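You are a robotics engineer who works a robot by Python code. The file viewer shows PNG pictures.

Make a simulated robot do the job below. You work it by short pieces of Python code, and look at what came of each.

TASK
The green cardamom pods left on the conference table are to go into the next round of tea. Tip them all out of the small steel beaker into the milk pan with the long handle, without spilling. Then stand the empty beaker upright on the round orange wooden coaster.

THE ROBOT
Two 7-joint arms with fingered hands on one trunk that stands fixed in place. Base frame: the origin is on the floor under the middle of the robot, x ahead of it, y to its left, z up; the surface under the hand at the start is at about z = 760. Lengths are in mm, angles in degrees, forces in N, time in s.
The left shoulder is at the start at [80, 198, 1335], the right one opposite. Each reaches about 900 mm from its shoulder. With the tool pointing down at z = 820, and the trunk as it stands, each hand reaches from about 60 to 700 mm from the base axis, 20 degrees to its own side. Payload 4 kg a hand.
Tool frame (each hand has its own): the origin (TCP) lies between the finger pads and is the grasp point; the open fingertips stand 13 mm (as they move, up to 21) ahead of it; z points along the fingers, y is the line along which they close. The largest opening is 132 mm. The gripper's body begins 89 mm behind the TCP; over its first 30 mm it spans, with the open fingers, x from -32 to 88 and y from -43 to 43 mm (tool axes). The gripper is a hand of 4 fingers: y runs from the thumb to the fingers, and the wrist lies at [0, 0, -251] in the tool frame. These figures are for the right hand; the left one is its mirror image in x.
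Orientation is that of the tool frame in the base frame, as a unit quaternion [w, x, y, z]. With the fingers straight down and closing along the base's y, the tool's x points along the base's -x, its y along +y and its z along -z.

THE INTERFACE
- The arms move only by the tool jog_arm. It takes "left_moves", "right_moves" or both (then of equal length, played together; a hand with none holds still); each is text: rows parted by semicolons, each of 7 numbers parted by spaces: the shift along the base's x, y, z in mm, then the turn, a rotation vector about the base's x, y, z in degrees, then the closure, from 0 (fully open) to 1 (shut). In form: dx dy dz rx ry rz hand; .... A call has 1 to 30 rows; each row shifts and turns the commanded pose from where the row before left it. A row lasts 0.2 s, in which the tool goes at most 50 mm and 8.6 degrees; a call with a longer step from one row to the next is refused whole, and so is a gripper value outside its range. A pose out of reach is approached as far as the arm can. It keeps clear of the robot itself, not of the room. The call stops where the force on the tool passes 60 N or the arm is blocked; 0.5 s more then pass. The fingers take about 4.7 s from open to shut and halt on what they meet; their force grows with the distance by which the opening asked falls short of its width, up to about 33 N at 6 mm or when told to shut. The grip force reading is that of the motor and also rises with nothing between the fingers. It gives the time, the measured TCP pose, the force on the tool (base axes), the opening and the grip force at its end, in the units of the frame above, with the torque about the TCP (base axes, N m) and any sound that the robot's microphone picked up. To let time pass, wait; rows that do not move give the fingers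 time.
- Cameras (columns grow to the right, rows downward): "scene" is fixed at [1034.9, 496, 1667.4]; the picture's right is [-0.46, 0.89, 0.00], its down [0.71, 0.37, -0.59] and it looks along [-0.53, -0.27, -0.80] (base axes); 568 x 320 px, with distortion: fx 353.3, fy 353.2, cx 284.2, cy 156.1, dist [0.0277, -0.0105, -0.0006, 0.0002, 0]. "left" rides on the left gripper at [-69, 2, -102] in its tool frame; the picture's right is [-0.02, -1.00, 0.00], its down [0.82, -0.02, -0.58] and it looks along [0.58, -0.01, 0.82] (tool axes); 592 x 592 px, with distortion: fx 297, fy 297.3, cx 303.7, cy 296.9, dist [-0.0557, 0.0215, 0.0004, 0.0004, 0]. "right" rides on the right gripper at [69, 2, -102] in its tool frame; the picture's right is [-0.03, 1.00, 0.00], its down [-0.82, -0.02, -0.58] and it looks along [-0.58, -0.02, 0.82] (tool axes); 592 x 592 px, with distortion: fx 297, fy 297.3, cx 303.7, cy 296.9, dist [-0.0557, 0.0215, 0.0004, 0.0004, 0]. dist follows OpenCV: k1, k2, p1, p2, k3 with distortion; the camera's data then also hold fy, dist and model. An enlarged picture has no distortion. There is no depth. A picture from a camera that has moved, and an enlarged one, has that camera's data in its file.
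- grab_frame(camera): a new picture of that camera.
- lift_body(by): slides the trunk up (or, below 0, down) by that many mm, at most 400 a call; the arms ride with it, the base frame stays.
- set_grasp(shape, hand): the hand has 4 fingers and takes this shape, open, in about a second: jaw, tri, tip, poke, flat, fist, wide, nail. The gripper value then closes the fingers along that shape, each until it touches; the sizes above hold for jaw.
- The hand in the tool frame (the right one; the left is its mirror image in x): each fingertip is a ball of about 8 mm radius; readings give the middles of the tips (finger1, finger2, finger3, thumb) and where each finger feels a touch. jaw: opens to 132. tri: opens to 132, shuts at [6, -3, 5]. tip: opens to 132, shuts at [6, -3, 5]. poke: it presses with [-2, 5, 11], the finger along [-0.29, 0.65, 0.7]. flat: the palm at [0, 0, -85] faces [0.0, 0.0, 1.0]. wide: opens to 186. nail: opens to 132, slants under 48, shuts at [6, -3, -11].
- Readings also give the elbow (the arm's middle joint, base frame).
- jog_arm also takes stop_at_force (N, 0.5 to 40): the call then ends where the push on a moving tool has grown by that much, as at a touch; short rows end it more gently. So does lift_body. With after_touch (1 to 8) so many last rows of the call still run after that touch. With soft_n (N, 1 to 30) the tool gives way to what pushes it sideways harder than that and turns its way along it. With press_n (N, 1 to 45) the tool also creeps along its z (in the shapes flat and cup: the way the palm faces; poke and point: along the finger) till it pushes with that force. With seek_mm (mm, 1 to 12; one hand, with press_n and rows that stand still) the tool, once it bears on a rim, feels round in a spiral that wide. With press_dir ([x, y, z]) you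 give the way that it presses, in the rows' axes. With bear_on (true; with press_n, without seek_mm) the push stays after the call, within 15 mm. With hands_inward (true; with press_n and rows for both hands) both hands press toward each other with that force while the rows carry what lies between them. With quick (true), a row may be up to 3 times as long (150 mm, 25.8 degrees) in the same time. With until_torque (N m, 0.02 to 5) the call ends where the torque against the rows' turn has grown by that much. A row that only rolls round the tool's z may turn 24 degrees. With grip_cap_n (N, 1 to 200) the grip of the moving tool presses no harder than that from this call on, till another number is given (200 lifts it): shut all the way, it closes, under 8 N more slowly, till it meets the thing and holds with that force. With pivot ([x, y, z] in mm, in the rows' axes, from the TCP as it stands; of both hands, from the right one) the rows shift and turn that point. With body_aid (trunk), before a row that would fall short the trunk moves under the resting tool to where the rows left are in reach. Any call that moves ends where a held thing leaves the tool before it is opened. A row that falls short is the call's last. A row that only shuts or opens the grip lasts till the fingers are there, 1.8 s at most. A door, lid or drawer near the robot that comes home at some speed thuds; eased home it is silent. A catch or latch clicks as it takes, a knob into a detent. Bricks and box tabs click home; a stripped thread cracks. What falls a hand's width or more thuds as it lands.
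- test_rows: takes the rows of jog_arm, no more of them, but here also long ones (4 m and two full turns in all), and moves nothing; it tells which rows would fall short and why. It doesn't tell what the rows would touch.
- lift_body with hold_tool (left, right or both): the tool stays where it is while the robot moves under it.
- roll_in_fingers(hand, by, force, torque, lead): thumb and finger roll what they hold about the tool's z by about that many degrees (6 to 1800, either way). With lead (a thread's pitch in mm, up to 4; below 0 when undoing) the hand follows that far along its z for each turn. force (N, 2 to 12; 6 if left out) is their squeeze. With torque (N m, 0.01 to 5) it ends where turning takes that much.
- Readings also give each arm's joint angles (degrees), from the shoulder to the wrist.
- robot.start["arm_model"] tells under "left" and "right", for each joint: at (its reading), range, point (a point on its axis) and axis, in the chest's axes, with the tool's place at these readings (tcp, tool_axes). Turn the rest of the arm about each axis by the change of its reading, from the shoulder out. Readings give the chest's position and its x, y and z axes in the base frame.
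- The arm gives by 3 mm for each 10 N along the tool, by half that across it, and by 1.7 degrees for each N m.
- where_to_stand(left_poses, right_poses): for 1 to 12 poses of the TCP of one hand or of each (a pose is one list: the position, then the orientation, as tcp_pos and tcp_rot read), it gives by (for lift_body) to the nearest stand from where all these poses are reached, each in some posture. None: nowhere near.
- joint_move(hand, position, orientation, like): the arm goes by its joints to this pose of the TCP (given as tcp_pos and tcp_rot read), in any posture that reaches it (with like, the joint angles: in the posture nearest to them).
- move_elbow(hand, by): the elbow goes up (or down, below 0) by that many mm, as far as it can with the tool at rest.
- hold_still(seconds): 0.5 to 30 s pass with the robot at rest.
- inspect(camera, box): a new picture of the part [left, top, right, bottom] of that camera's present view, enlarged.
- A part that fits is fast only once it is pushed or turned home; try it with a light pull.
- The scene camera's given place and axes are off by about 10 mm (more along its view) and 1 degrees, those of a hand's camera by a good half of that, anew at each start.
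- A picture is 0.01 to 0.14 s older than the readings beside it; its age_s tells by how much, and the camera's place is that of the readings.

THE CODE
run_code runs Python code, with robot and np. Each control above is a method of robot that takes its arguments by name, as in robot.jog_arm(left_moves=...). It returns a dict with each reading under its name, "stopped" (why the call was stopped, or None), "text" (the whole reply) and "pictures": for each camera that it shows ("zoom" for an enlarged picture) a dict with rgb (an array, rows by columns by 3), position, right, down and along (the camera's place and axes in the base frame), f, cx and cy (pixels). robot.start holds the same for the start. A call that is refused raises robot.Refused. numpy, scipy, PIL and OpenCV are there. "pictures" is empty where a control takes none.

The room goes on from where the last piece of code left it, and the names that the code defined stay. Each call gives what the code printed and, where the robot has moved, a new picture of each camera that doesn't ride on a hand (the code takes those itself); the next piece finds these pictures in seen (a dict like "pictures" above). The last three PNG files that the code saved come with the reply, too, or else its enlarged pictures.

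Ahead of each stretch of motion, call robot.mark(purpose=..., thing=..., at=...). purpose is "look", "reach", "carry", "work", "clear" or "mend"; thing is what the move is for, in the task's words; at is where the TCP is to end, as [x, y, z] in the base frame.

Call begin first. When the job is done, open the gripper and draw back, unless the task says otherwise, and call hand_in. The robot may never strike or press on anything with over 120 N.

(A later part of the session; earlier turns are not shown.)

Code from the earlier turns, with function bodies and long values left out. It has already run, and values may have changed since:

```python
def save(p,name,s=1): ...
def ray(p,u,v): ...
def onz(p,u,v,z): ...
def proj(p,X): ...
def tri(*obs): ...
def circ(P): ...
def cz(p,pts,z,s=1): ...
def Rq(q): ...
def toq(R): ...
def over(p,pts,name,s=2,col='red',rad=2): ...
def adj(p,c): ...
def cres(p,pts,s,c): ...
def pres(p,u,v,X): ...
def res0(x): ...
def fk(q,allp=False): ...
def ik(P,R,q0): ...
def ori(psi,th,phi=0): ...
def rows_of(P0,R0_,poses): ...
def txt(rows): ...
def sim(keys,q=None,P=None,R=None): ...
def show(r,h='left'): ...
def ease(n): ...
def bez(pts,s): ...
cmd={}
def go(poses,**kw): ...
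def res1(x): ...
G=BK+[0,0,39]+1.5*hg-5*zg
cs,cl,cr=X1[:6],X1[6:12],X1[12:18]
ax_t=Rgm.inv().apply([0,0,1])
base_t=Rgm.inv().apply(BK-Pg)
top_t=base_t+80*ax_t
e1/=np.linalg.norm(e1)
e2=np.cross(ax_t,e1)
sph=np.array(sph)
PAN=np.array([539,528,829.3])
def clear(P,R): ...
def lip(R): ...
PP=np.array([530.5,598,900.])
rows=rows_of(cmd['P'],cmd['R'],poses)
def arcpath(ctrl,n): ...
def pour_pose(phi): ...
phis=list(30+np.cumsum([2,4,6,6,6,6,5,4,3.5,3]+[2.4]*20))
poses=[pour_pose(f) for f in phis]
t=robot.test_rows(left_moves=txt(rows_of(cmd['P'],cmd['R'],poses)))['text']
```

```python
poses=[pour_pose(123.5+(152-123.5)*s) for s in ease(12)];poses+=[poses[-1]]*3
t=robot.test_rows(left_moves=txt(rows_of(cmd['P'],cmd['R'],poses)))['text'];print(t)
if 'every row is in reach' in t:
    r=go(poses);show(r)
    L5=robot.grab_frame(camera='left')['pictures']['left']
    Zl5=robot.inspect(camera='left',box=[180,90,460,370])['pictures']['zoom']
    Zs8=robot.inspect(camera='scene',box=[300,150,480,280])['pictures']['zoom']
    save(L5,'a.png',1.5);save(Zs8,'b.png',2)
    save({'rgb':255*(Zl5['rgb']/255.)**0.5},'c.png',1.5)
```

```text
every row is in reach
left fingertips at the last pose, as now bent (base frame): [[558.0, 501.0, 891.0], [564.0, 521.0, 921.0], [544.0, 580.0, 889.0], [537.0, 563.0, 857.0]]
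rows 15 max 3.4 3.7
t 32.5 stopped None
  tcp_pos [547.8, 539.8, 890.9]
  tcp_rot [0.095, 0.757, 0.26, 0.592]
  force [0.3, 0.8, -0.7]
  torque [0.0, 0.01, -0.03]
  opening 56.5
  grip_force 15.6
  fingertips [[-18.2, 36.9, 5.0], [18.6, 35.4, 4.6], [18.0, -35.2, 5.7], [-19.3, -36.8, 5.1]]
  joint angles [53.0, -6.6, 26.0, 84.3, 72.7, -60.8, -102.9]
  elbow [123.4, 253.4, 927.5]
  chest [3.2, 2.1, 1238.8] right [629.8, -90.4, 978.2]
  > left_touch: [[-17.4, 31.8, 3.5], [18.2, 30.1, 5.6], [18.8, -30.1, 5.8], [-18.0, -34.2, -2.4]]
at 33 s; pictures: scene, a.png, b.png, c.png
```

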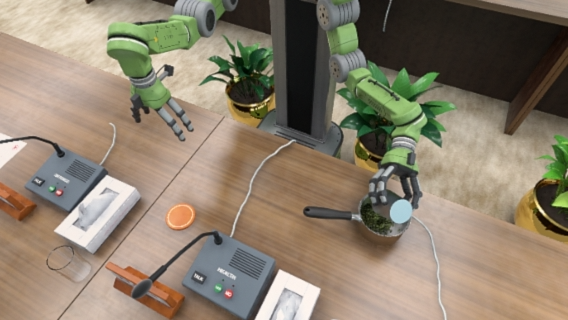

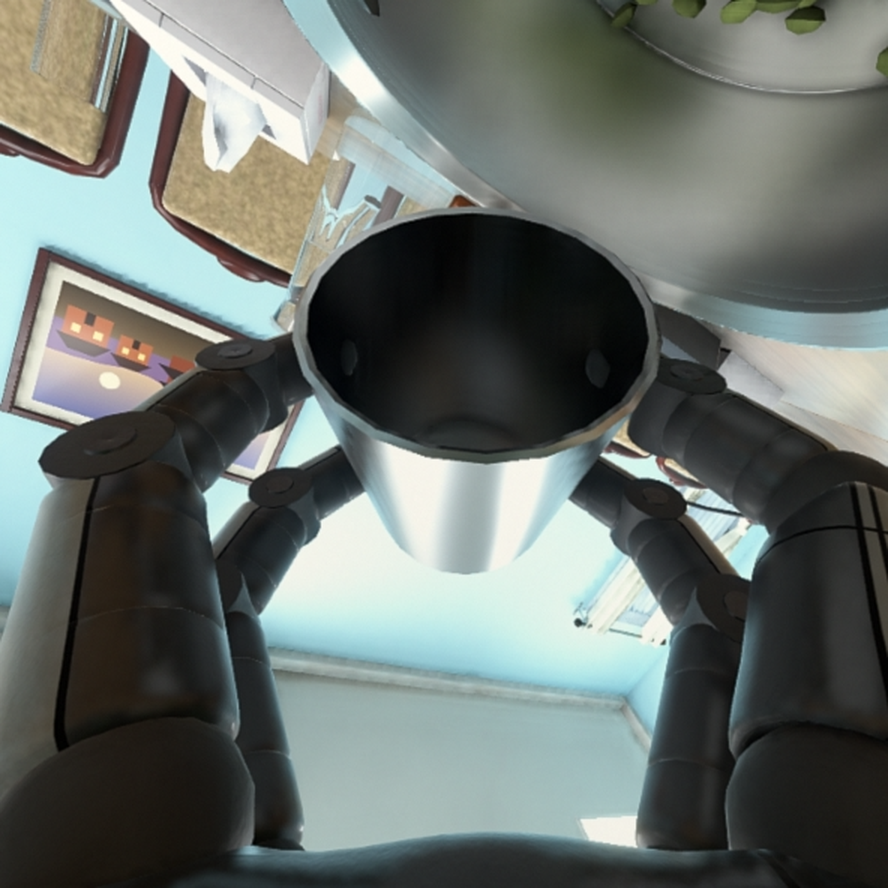

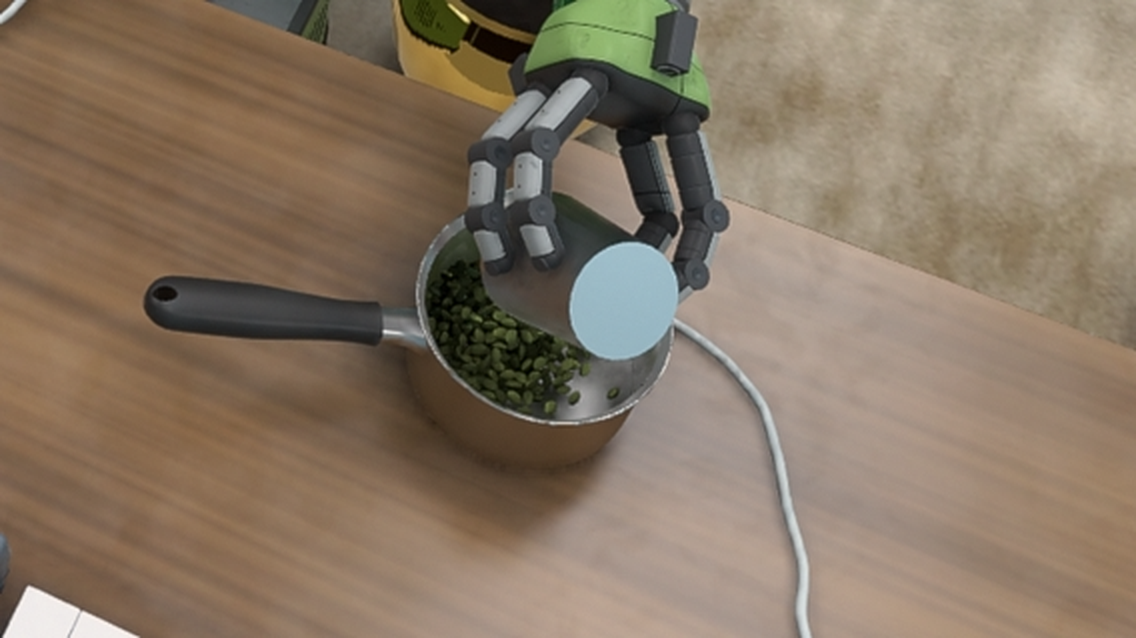

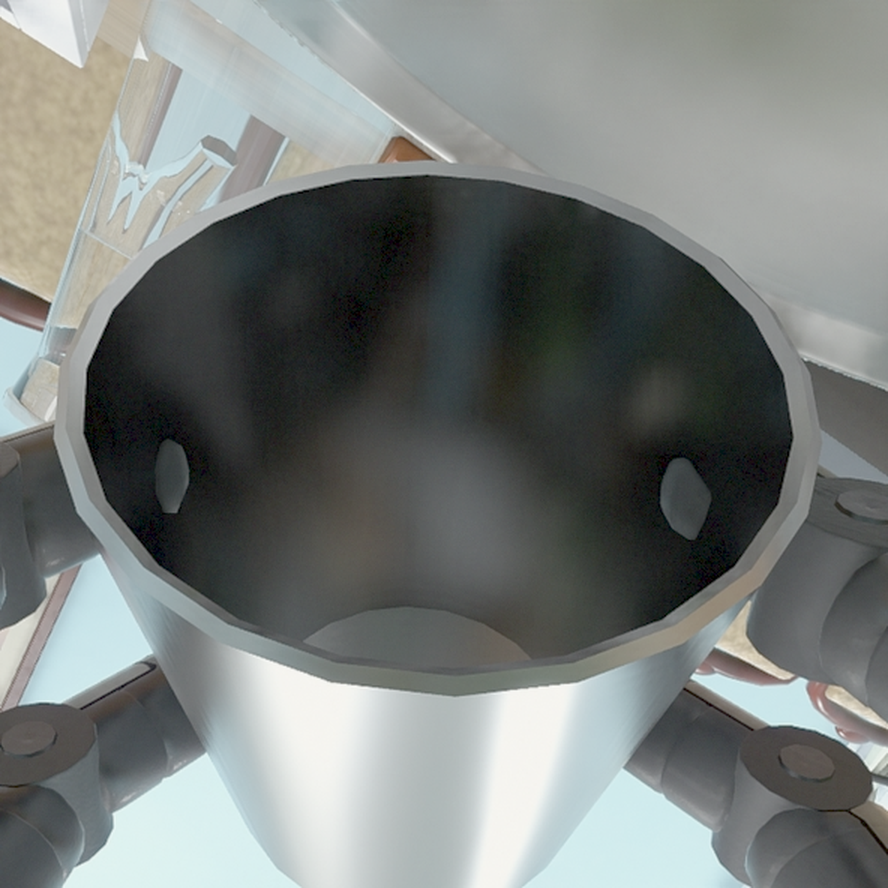

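```python
CO=np.array([770,6.5,767.7]);Rc=ori(-38,20)
bt=base_t+[0,-1,-1.]
PC=CO-Rc.apply(bt);PA=PC+[0,0,12];print(PC)
P0=cmd['P'].copy();th0=np.interp(152,[120,155],[20,16])
ctrl=[P0,P0+[0,10,70],[550,450,960],[590,230,950],[720,60,900],PA+[0,0,50],PA]
n=30;poses=[]
for i,(s,p) in enumerate(arcpath(ctrl,n)):
    poses.append([p,s])
wv=np.r_[1,3,5,7,[8]*16,7,5,3,1,np.zeros(6)];ph=152*(1-np.cumsum(wv)/wv.sum())
poses=[(p,ori(10-48*s,np.interp(f,[0,152],[20,th0]),f),1.0) for (p,s),f in zip(poses,ph)]
def seg(W,a,b):
    a=np.array(a,float);b=np.array(b,float);t=np.clip((W-a)@(b-a)/((b-a)@(b-a)),0,1);return np.linalg.norm(W-a-np.outer(t,b-a),axis=1)
def obst(P,R):
    W=R.apply(sph[:,:3])+P;rr=sph[:,3]
    box=np.linalg.norm(np.maximum(np.maximum([770,112,760]-W,W-[930,460,822]),0),axis=1)
    return [clear(P,R)[0],(seg(W,[572,466,825],[642,337,862])-16-rr).min(),(seg(W,[800,160,810],[800,160,1000])-15-rr).min(),(box-rr).min(),
      min((seg(W,[x,-16,974],[x,-40,1060])-13-rr).min() for x in (611,648))]
O=np.array([obst(p,R) for p,R,g in poses]);print(O.min(0),O[:10,0])
rows=rows_of(cmd['P'],cmd['R'],poses);mx=np.linalg.norm(rows[:,3:6],axis=1).max();print(mx,np.linalg.norm(rows[:,:3],axis=1).max())
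t=robot.test_rows(left_moves=txt(rows))['text'];print(t)
if 'every row is in reach' in t and mx<8.6 and O[:,1:].min()>20 and O[:10,0].min()>8:
    robot.mark(purpose='carry',thing='empty beaker to the orange coaster',at=[float(v) for v in PC.round()])
    r=go(poses);show(r);r6=r
    L6=robot.grab_frame(camera='left')['pictures']['left']
    Zr6=robot.inspect(camera='right',box=[300,230,500,430])['pictures']['zoom']
    Zs9=robot.inspect(camera='scene',box=[130,165,240,245])['pictures']['zoom']
    a=np.linspace(0,2*np.pi,30);ring=CO+34.8*np.c_[np.cos(a),np.sin(a),0*a]
    cc=np.outer(np.cos(a),e1)+np.outer(np.sin(a),e2)
    W=np.r_[ring,Rq(r['left_tcp_rot']).apply(np.r_[bt+30*cc,bt+80*ax_t+35.9*cc])+r['left_tcp_pos']]
    over(adj(L6,cl),W,'a.png',1.5,rad=1.5,col='blue');over(adj(Zr6,cr),W,'b.png',1.5,rad=1.5,col='blue');over(adj(Zs9,cs),W,'c.png',2,rad=1.5,col='blue')
```

```text
[768.51   8.76 809.47]
[12.78 22.99 42.51 11.63 51.85] [12.78 16.17 22.15 29.57 37.71 43.65 45.74 49.26 56.01 61.18]
7.35403810044287 33.81776450805062
every row is in reach
left fingertips at the last pose, as now bent (base frame): [[799.0, 32.0, 838.0], [789.0, 38.0, 804.0], [746.0, -17.0, 804.0], [754.0, -27.0, 839.0]]
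at 33 s; pictures: scene
```

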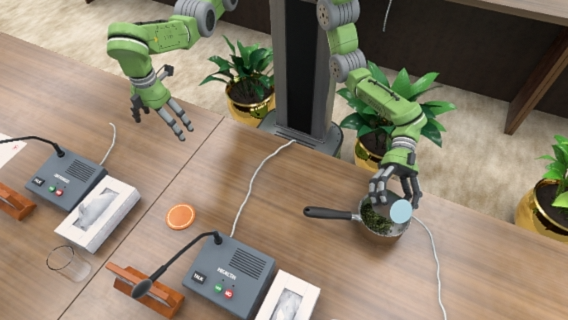

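```python
print(O[-14:,3])
robot.mark(purpose='carry',thing='empty beaker to the orange coaster',at=[float(v) for v in PC.round()])
r=go(poses);show(r);r6=r
L6=robot.grab_frame(camera='left')['pictures']['left']
Zr6=robot.inspect(camera='right',box=[300,230,500,430])['pictures']['zoom']
Zs9=robot.inspect(camera='scene',box=[130,165,240,245])['pictures']['zoom']
a=np.linspace(0,2*np.pi,30);ring=CO+34.8*np.c_[np.cos(a),np.sin(a),0*a]
cc=np.outer(np.cos(a),e1)+np.outer(np.sin(a),e2)
W=np.r_[ring,Rq(r['left_tcp_rot']).apply(np.r_[bt+30*cc,bt+80*ax_t+35.9*cc])+r['left_tcp_pos']]
over(adj(L6,cl),W,'a.png',1.5,rad=1.5,col='blue');over(adj(Zr6,cr),W,'b.png',1.5,rad=1.5,col='blue');over(adj(Zs9,cs),W,'c.png',2,rad=1.5,col='blue')
```

```text
[101.67  86.64  71.37  55.95  43.25  37.5   34.32  28.01  23.28  16.63  12.74  11.63  11.69  11.72]
rows 30 max 33.8 7.4
t 39.5 stopped None
  tcp_pos [769.3, 10.5, 824.1]
  tcp_rot [0.543, 0.263, 0.776, -0.184]
  force [-0.8, -0.1, -0.6]
  torque [0.04, 0.0, 0.05]
  opening 56.5
  grip_force 15.6
  fingertips [[-18.2, 36.9, 5.0], [18.6, 35.4, 4.6], [18.0, -35.2, 5.7], [-19.3, -36.8, 5.1]]
  joint angles [-4.9, 21.2, 22.0, 39.7, 75.1, -39.7, 27.5]
  elbow [278.1, 181.5, 986.6]
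  chest [3.9, -1.0, 1237.3] right [629.2, -89.4, 978.3]
  > left_touch: [[-17.4, 32.1, 3.6], [18.1, 29.9, 6.5], [18.1, -30.2, 5.7], [-18.6, -34.1, -2.0]]
at 40 s; pictures: scene, a.png, b.png, c.png
```

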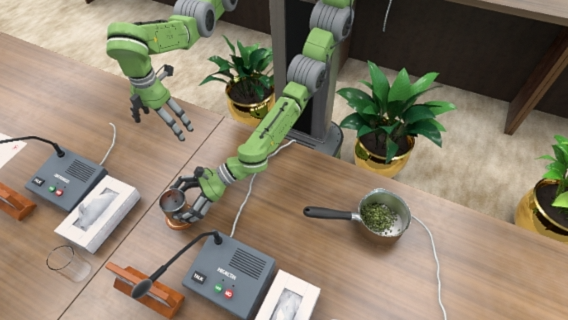

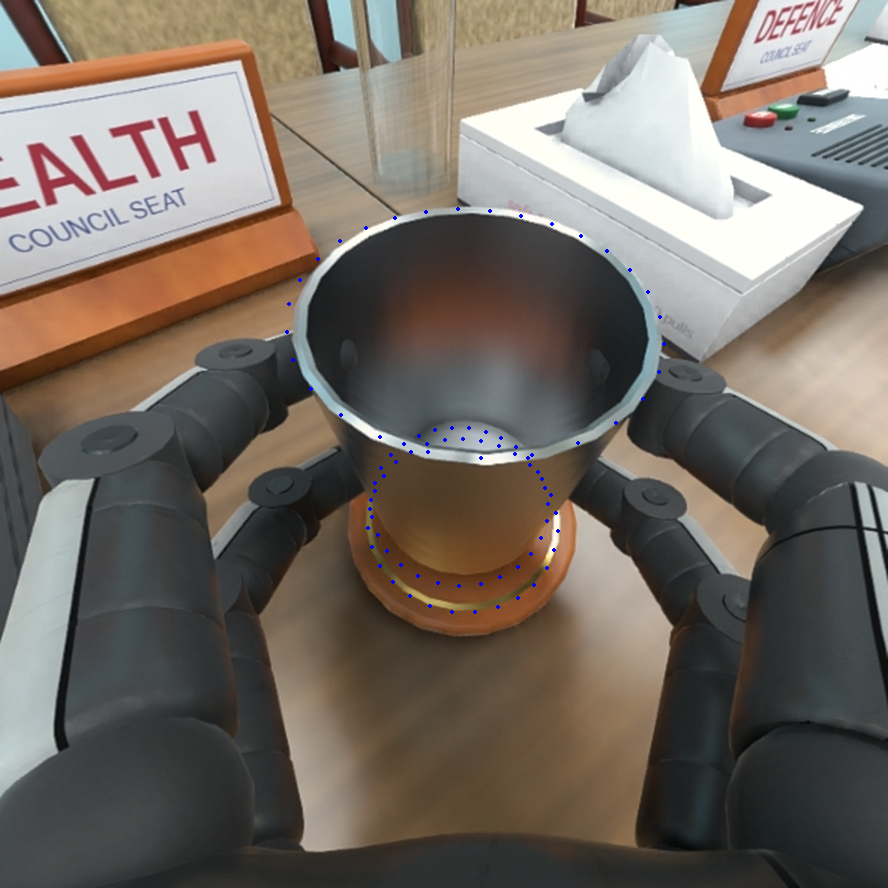

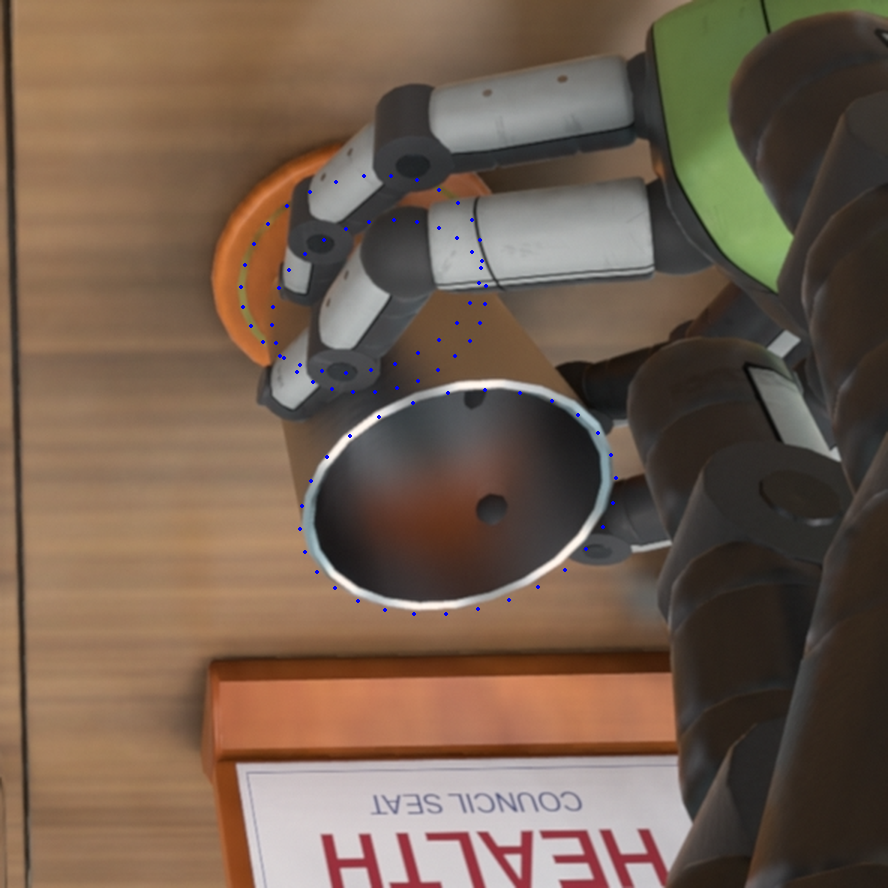

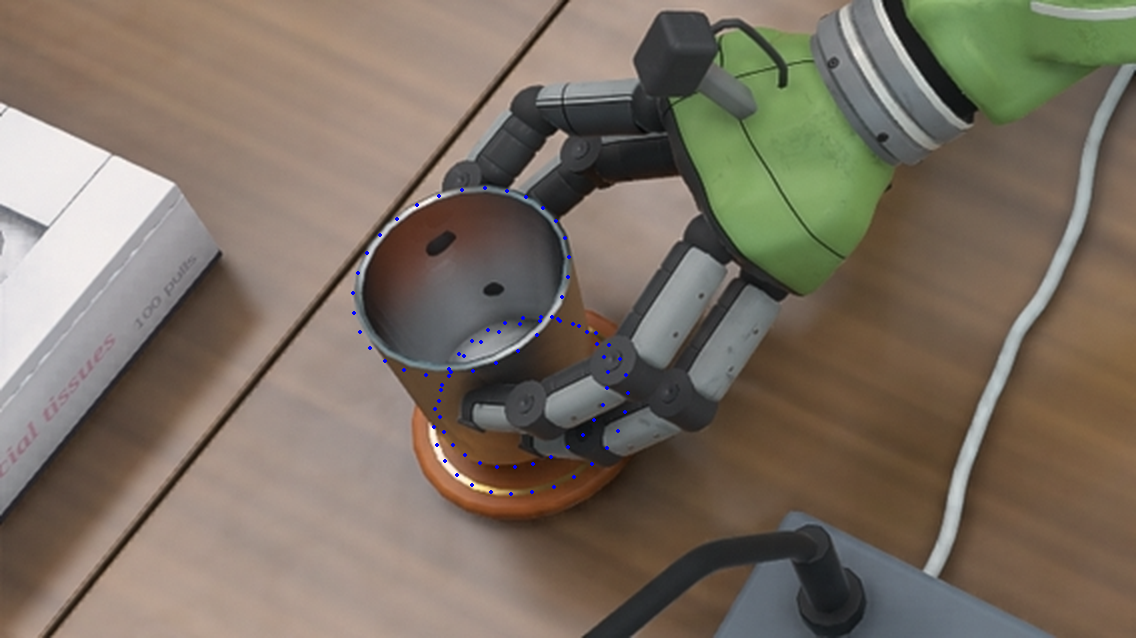

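```python
robot.mark(purpose='carry',thing='empty beaker onto the orange coaster',at=[float(v) for v in PC.round()])
P0=cmd['P'].copy()
dz=np.cumsum([2,3,3,2.5,2,1.5,1.2,1,1,1,1,1,1,1])
poses=[(P0+np.array([-0.5,-1,0])*min(1,d/10)-[0,0,d],ori(-38,20+1.5*min(1,d/10)),1.0) for d in dz]
r=go(poses,stop_at_force=3);show(r)
L7=robot.grab_frame(camera='left')['pictures']['left']
Zs9=robot.inspect(camera='scene',box=[130,165,240,245])['pictures']['zoom']
save(L7,'a.png',1.5);save(Zs9,'b.png',2)
```

```text
rows 14 max 3.0 0.5
t 41.8 stopped stopped in row 9 (left hand): the force on the tool changed by as much as was asked; the commanded pose now lies on the row's line, as far along as the tool got
  tcp_pos [768.2, 8.6, 808.8]
  tcp_rot [0.533, 0.268, 0.782, -0.182]
  force [-0.6, -1.0, 1.3]
  torque [0.03, 0.02, 0.01]
  opening 56.5
  grip_force 15.7
  fingertips [[-18.2, 36.9, 5.0], [18.6, 35.4, 4.6], [18.0, -35.2, 5.7], [-19.3, -36.8, 5.1]]
  joint angles [-5.2, 22.8, 20.3, 38.0, 74.7, -39.1, 26.5]
  elbow [283.3, 178.7, 986.8]
  chest [3.5, -1.1, 1237.3] right [629.1, -89.5, 978.5]
  > left_touch: [[-18.2, 32.0, 3.5], [18.0, 30.0, 5.9], [18.6, -31.9, 5.9], [-17.9, -34.6, -1.1]]
at 42 s; pictures: scene, a.png, b.png
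```

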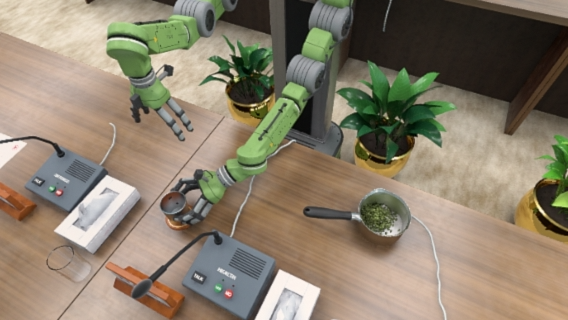

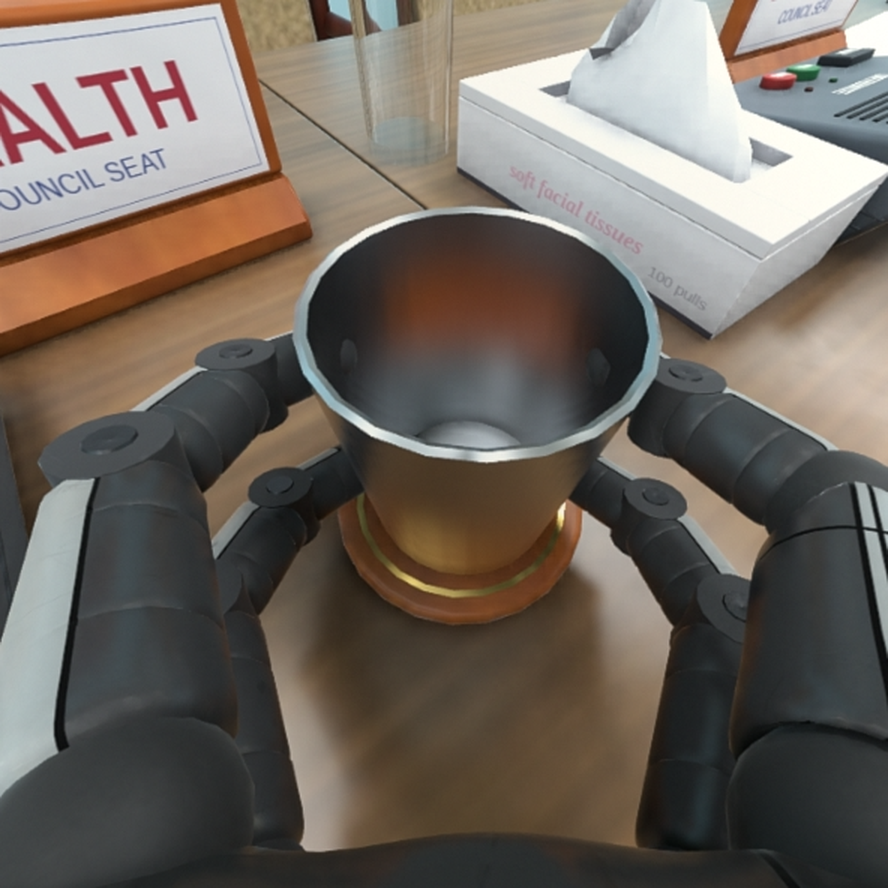

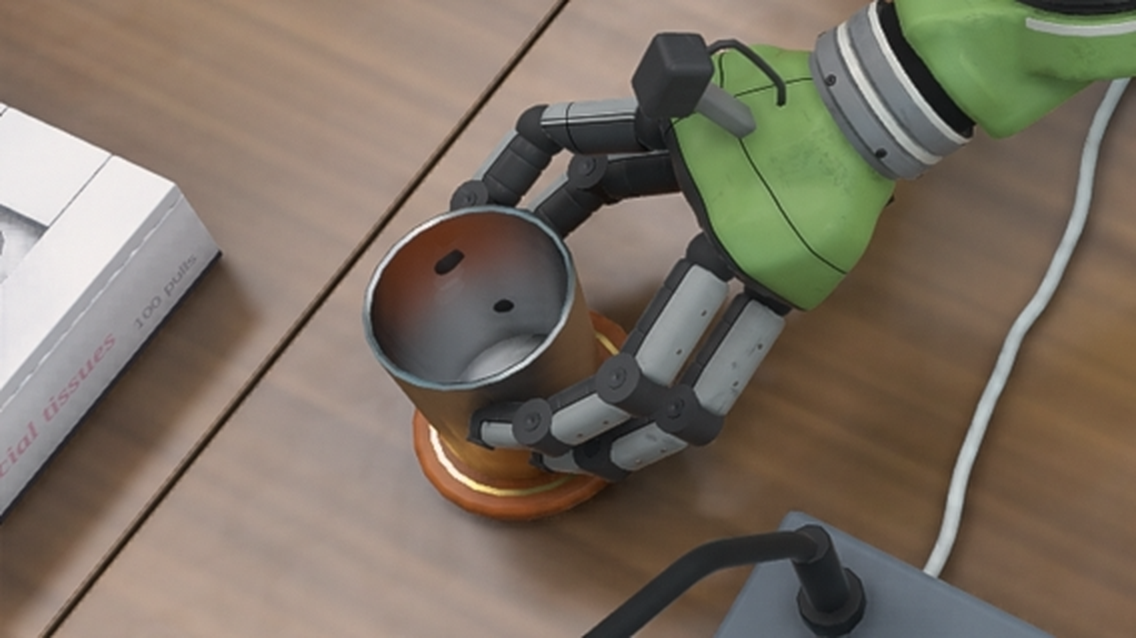

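```python
P0=cmd['P'].copy();Rr=cmd['R'];END=P0+[-165,125,115]
robot.mark(purpose='clear',thing='empty beaker on the coaster',at=[float(v) for v in END.round()])
poses=[(P0,Rr,0.32),(P0,Rr,0.32)]+[(p,Rr,0.32*(1-np.clip((s-0.4)/0.45,0,1))) for s,p in arcpath([P0,P0+[-65,38,42],END],14)]
print(np.array([obst(p,R) for p,R,g in poses]).min(0))
r=go(poses);show(r)
L8=robot.grab_frame(camera='left')['pictures']['left']
Zs9=robot.inspect(camera='scene',box=[130,165,240,245])['pictures']['zoom']
Zs10=robot.inspect(camera='scene',box=[295,160,455,270])['pictures']['zoom']
save(L8,'a.png',1.5);save(Zs9,'b.png',2);save(Zs10,'c.png',2)
```

```text
[  5.78 114.76  50.1    8.63  63.8 ]
rows 16 max 26.4 0.0
t 46.7 stopped None
  tcp_pos [602.2, 134.2, 925.1]
  tcp_rot [0.533, 0.267, 0.782, -0.183]
  force [0.2, -0.3, -0.4]
  torque [0.01, -0.01, -0.01]
  opening 131.9
  grip_force 0.1
  fingertips [[-17.1, 74.4, 6.0], [18.4, 74.1, 6.2], [17.4, -73.8, 5.6], [-18.7, -73.5, 6.0]]
  joint angles [13.4, -26.1, 56.1, 77.4, 75.1, -74.6, 54.6]
  elbow [120.8, 208.0, 958.9]
  chest [2.8, 1.2, 1237.8] right [628.9, -89.2, 978.4]
at 47 s; pictures: scene, a.png, b.png, c.png
```

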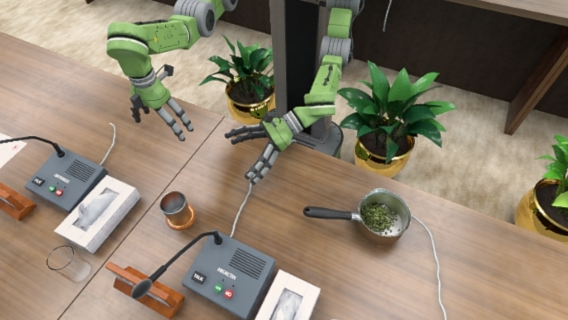

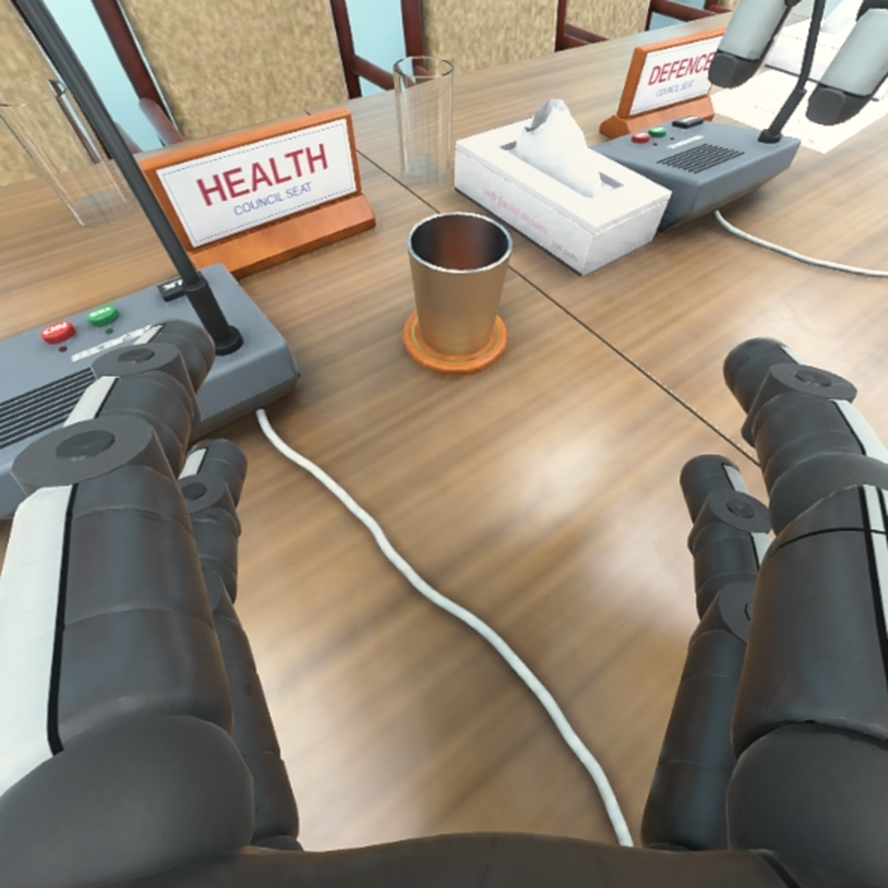

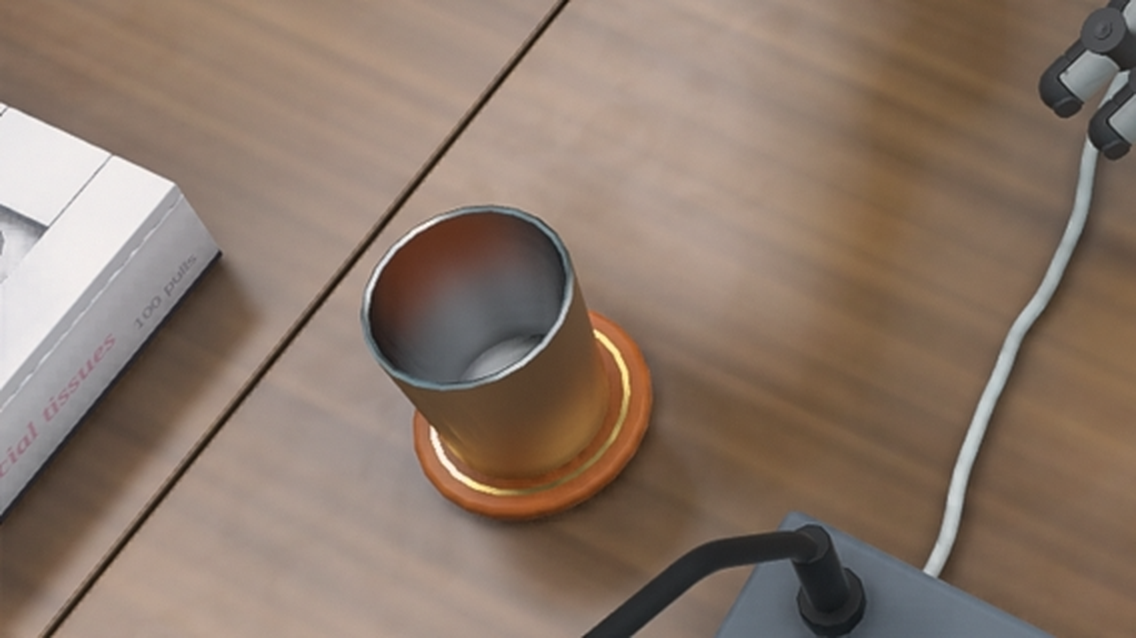

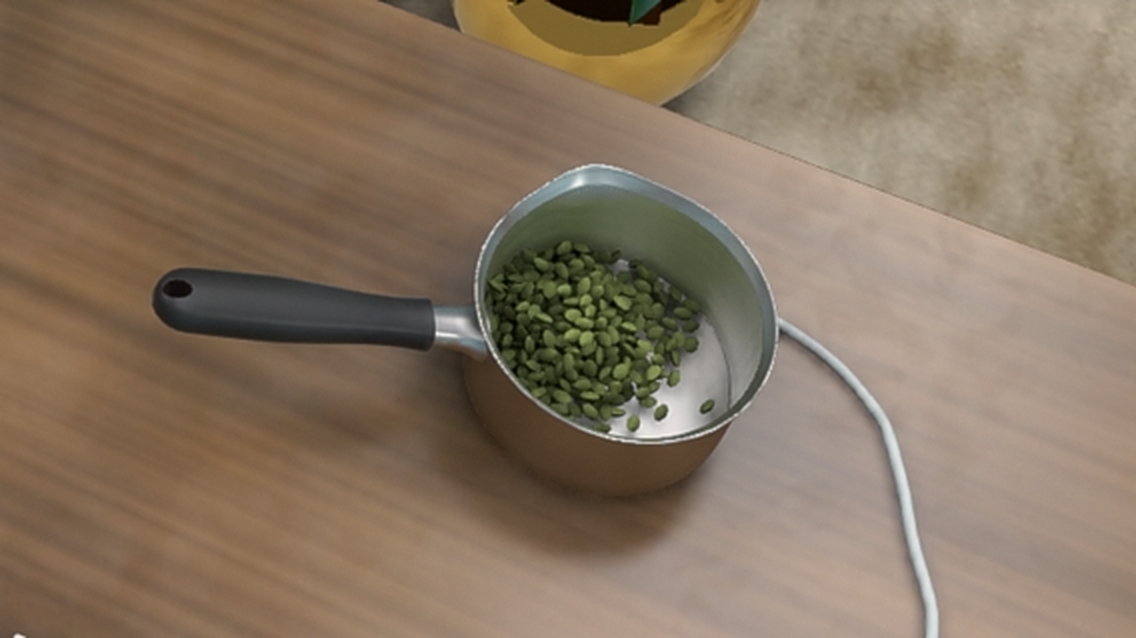

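Request:
hand_in()

```text
Handed in.
```

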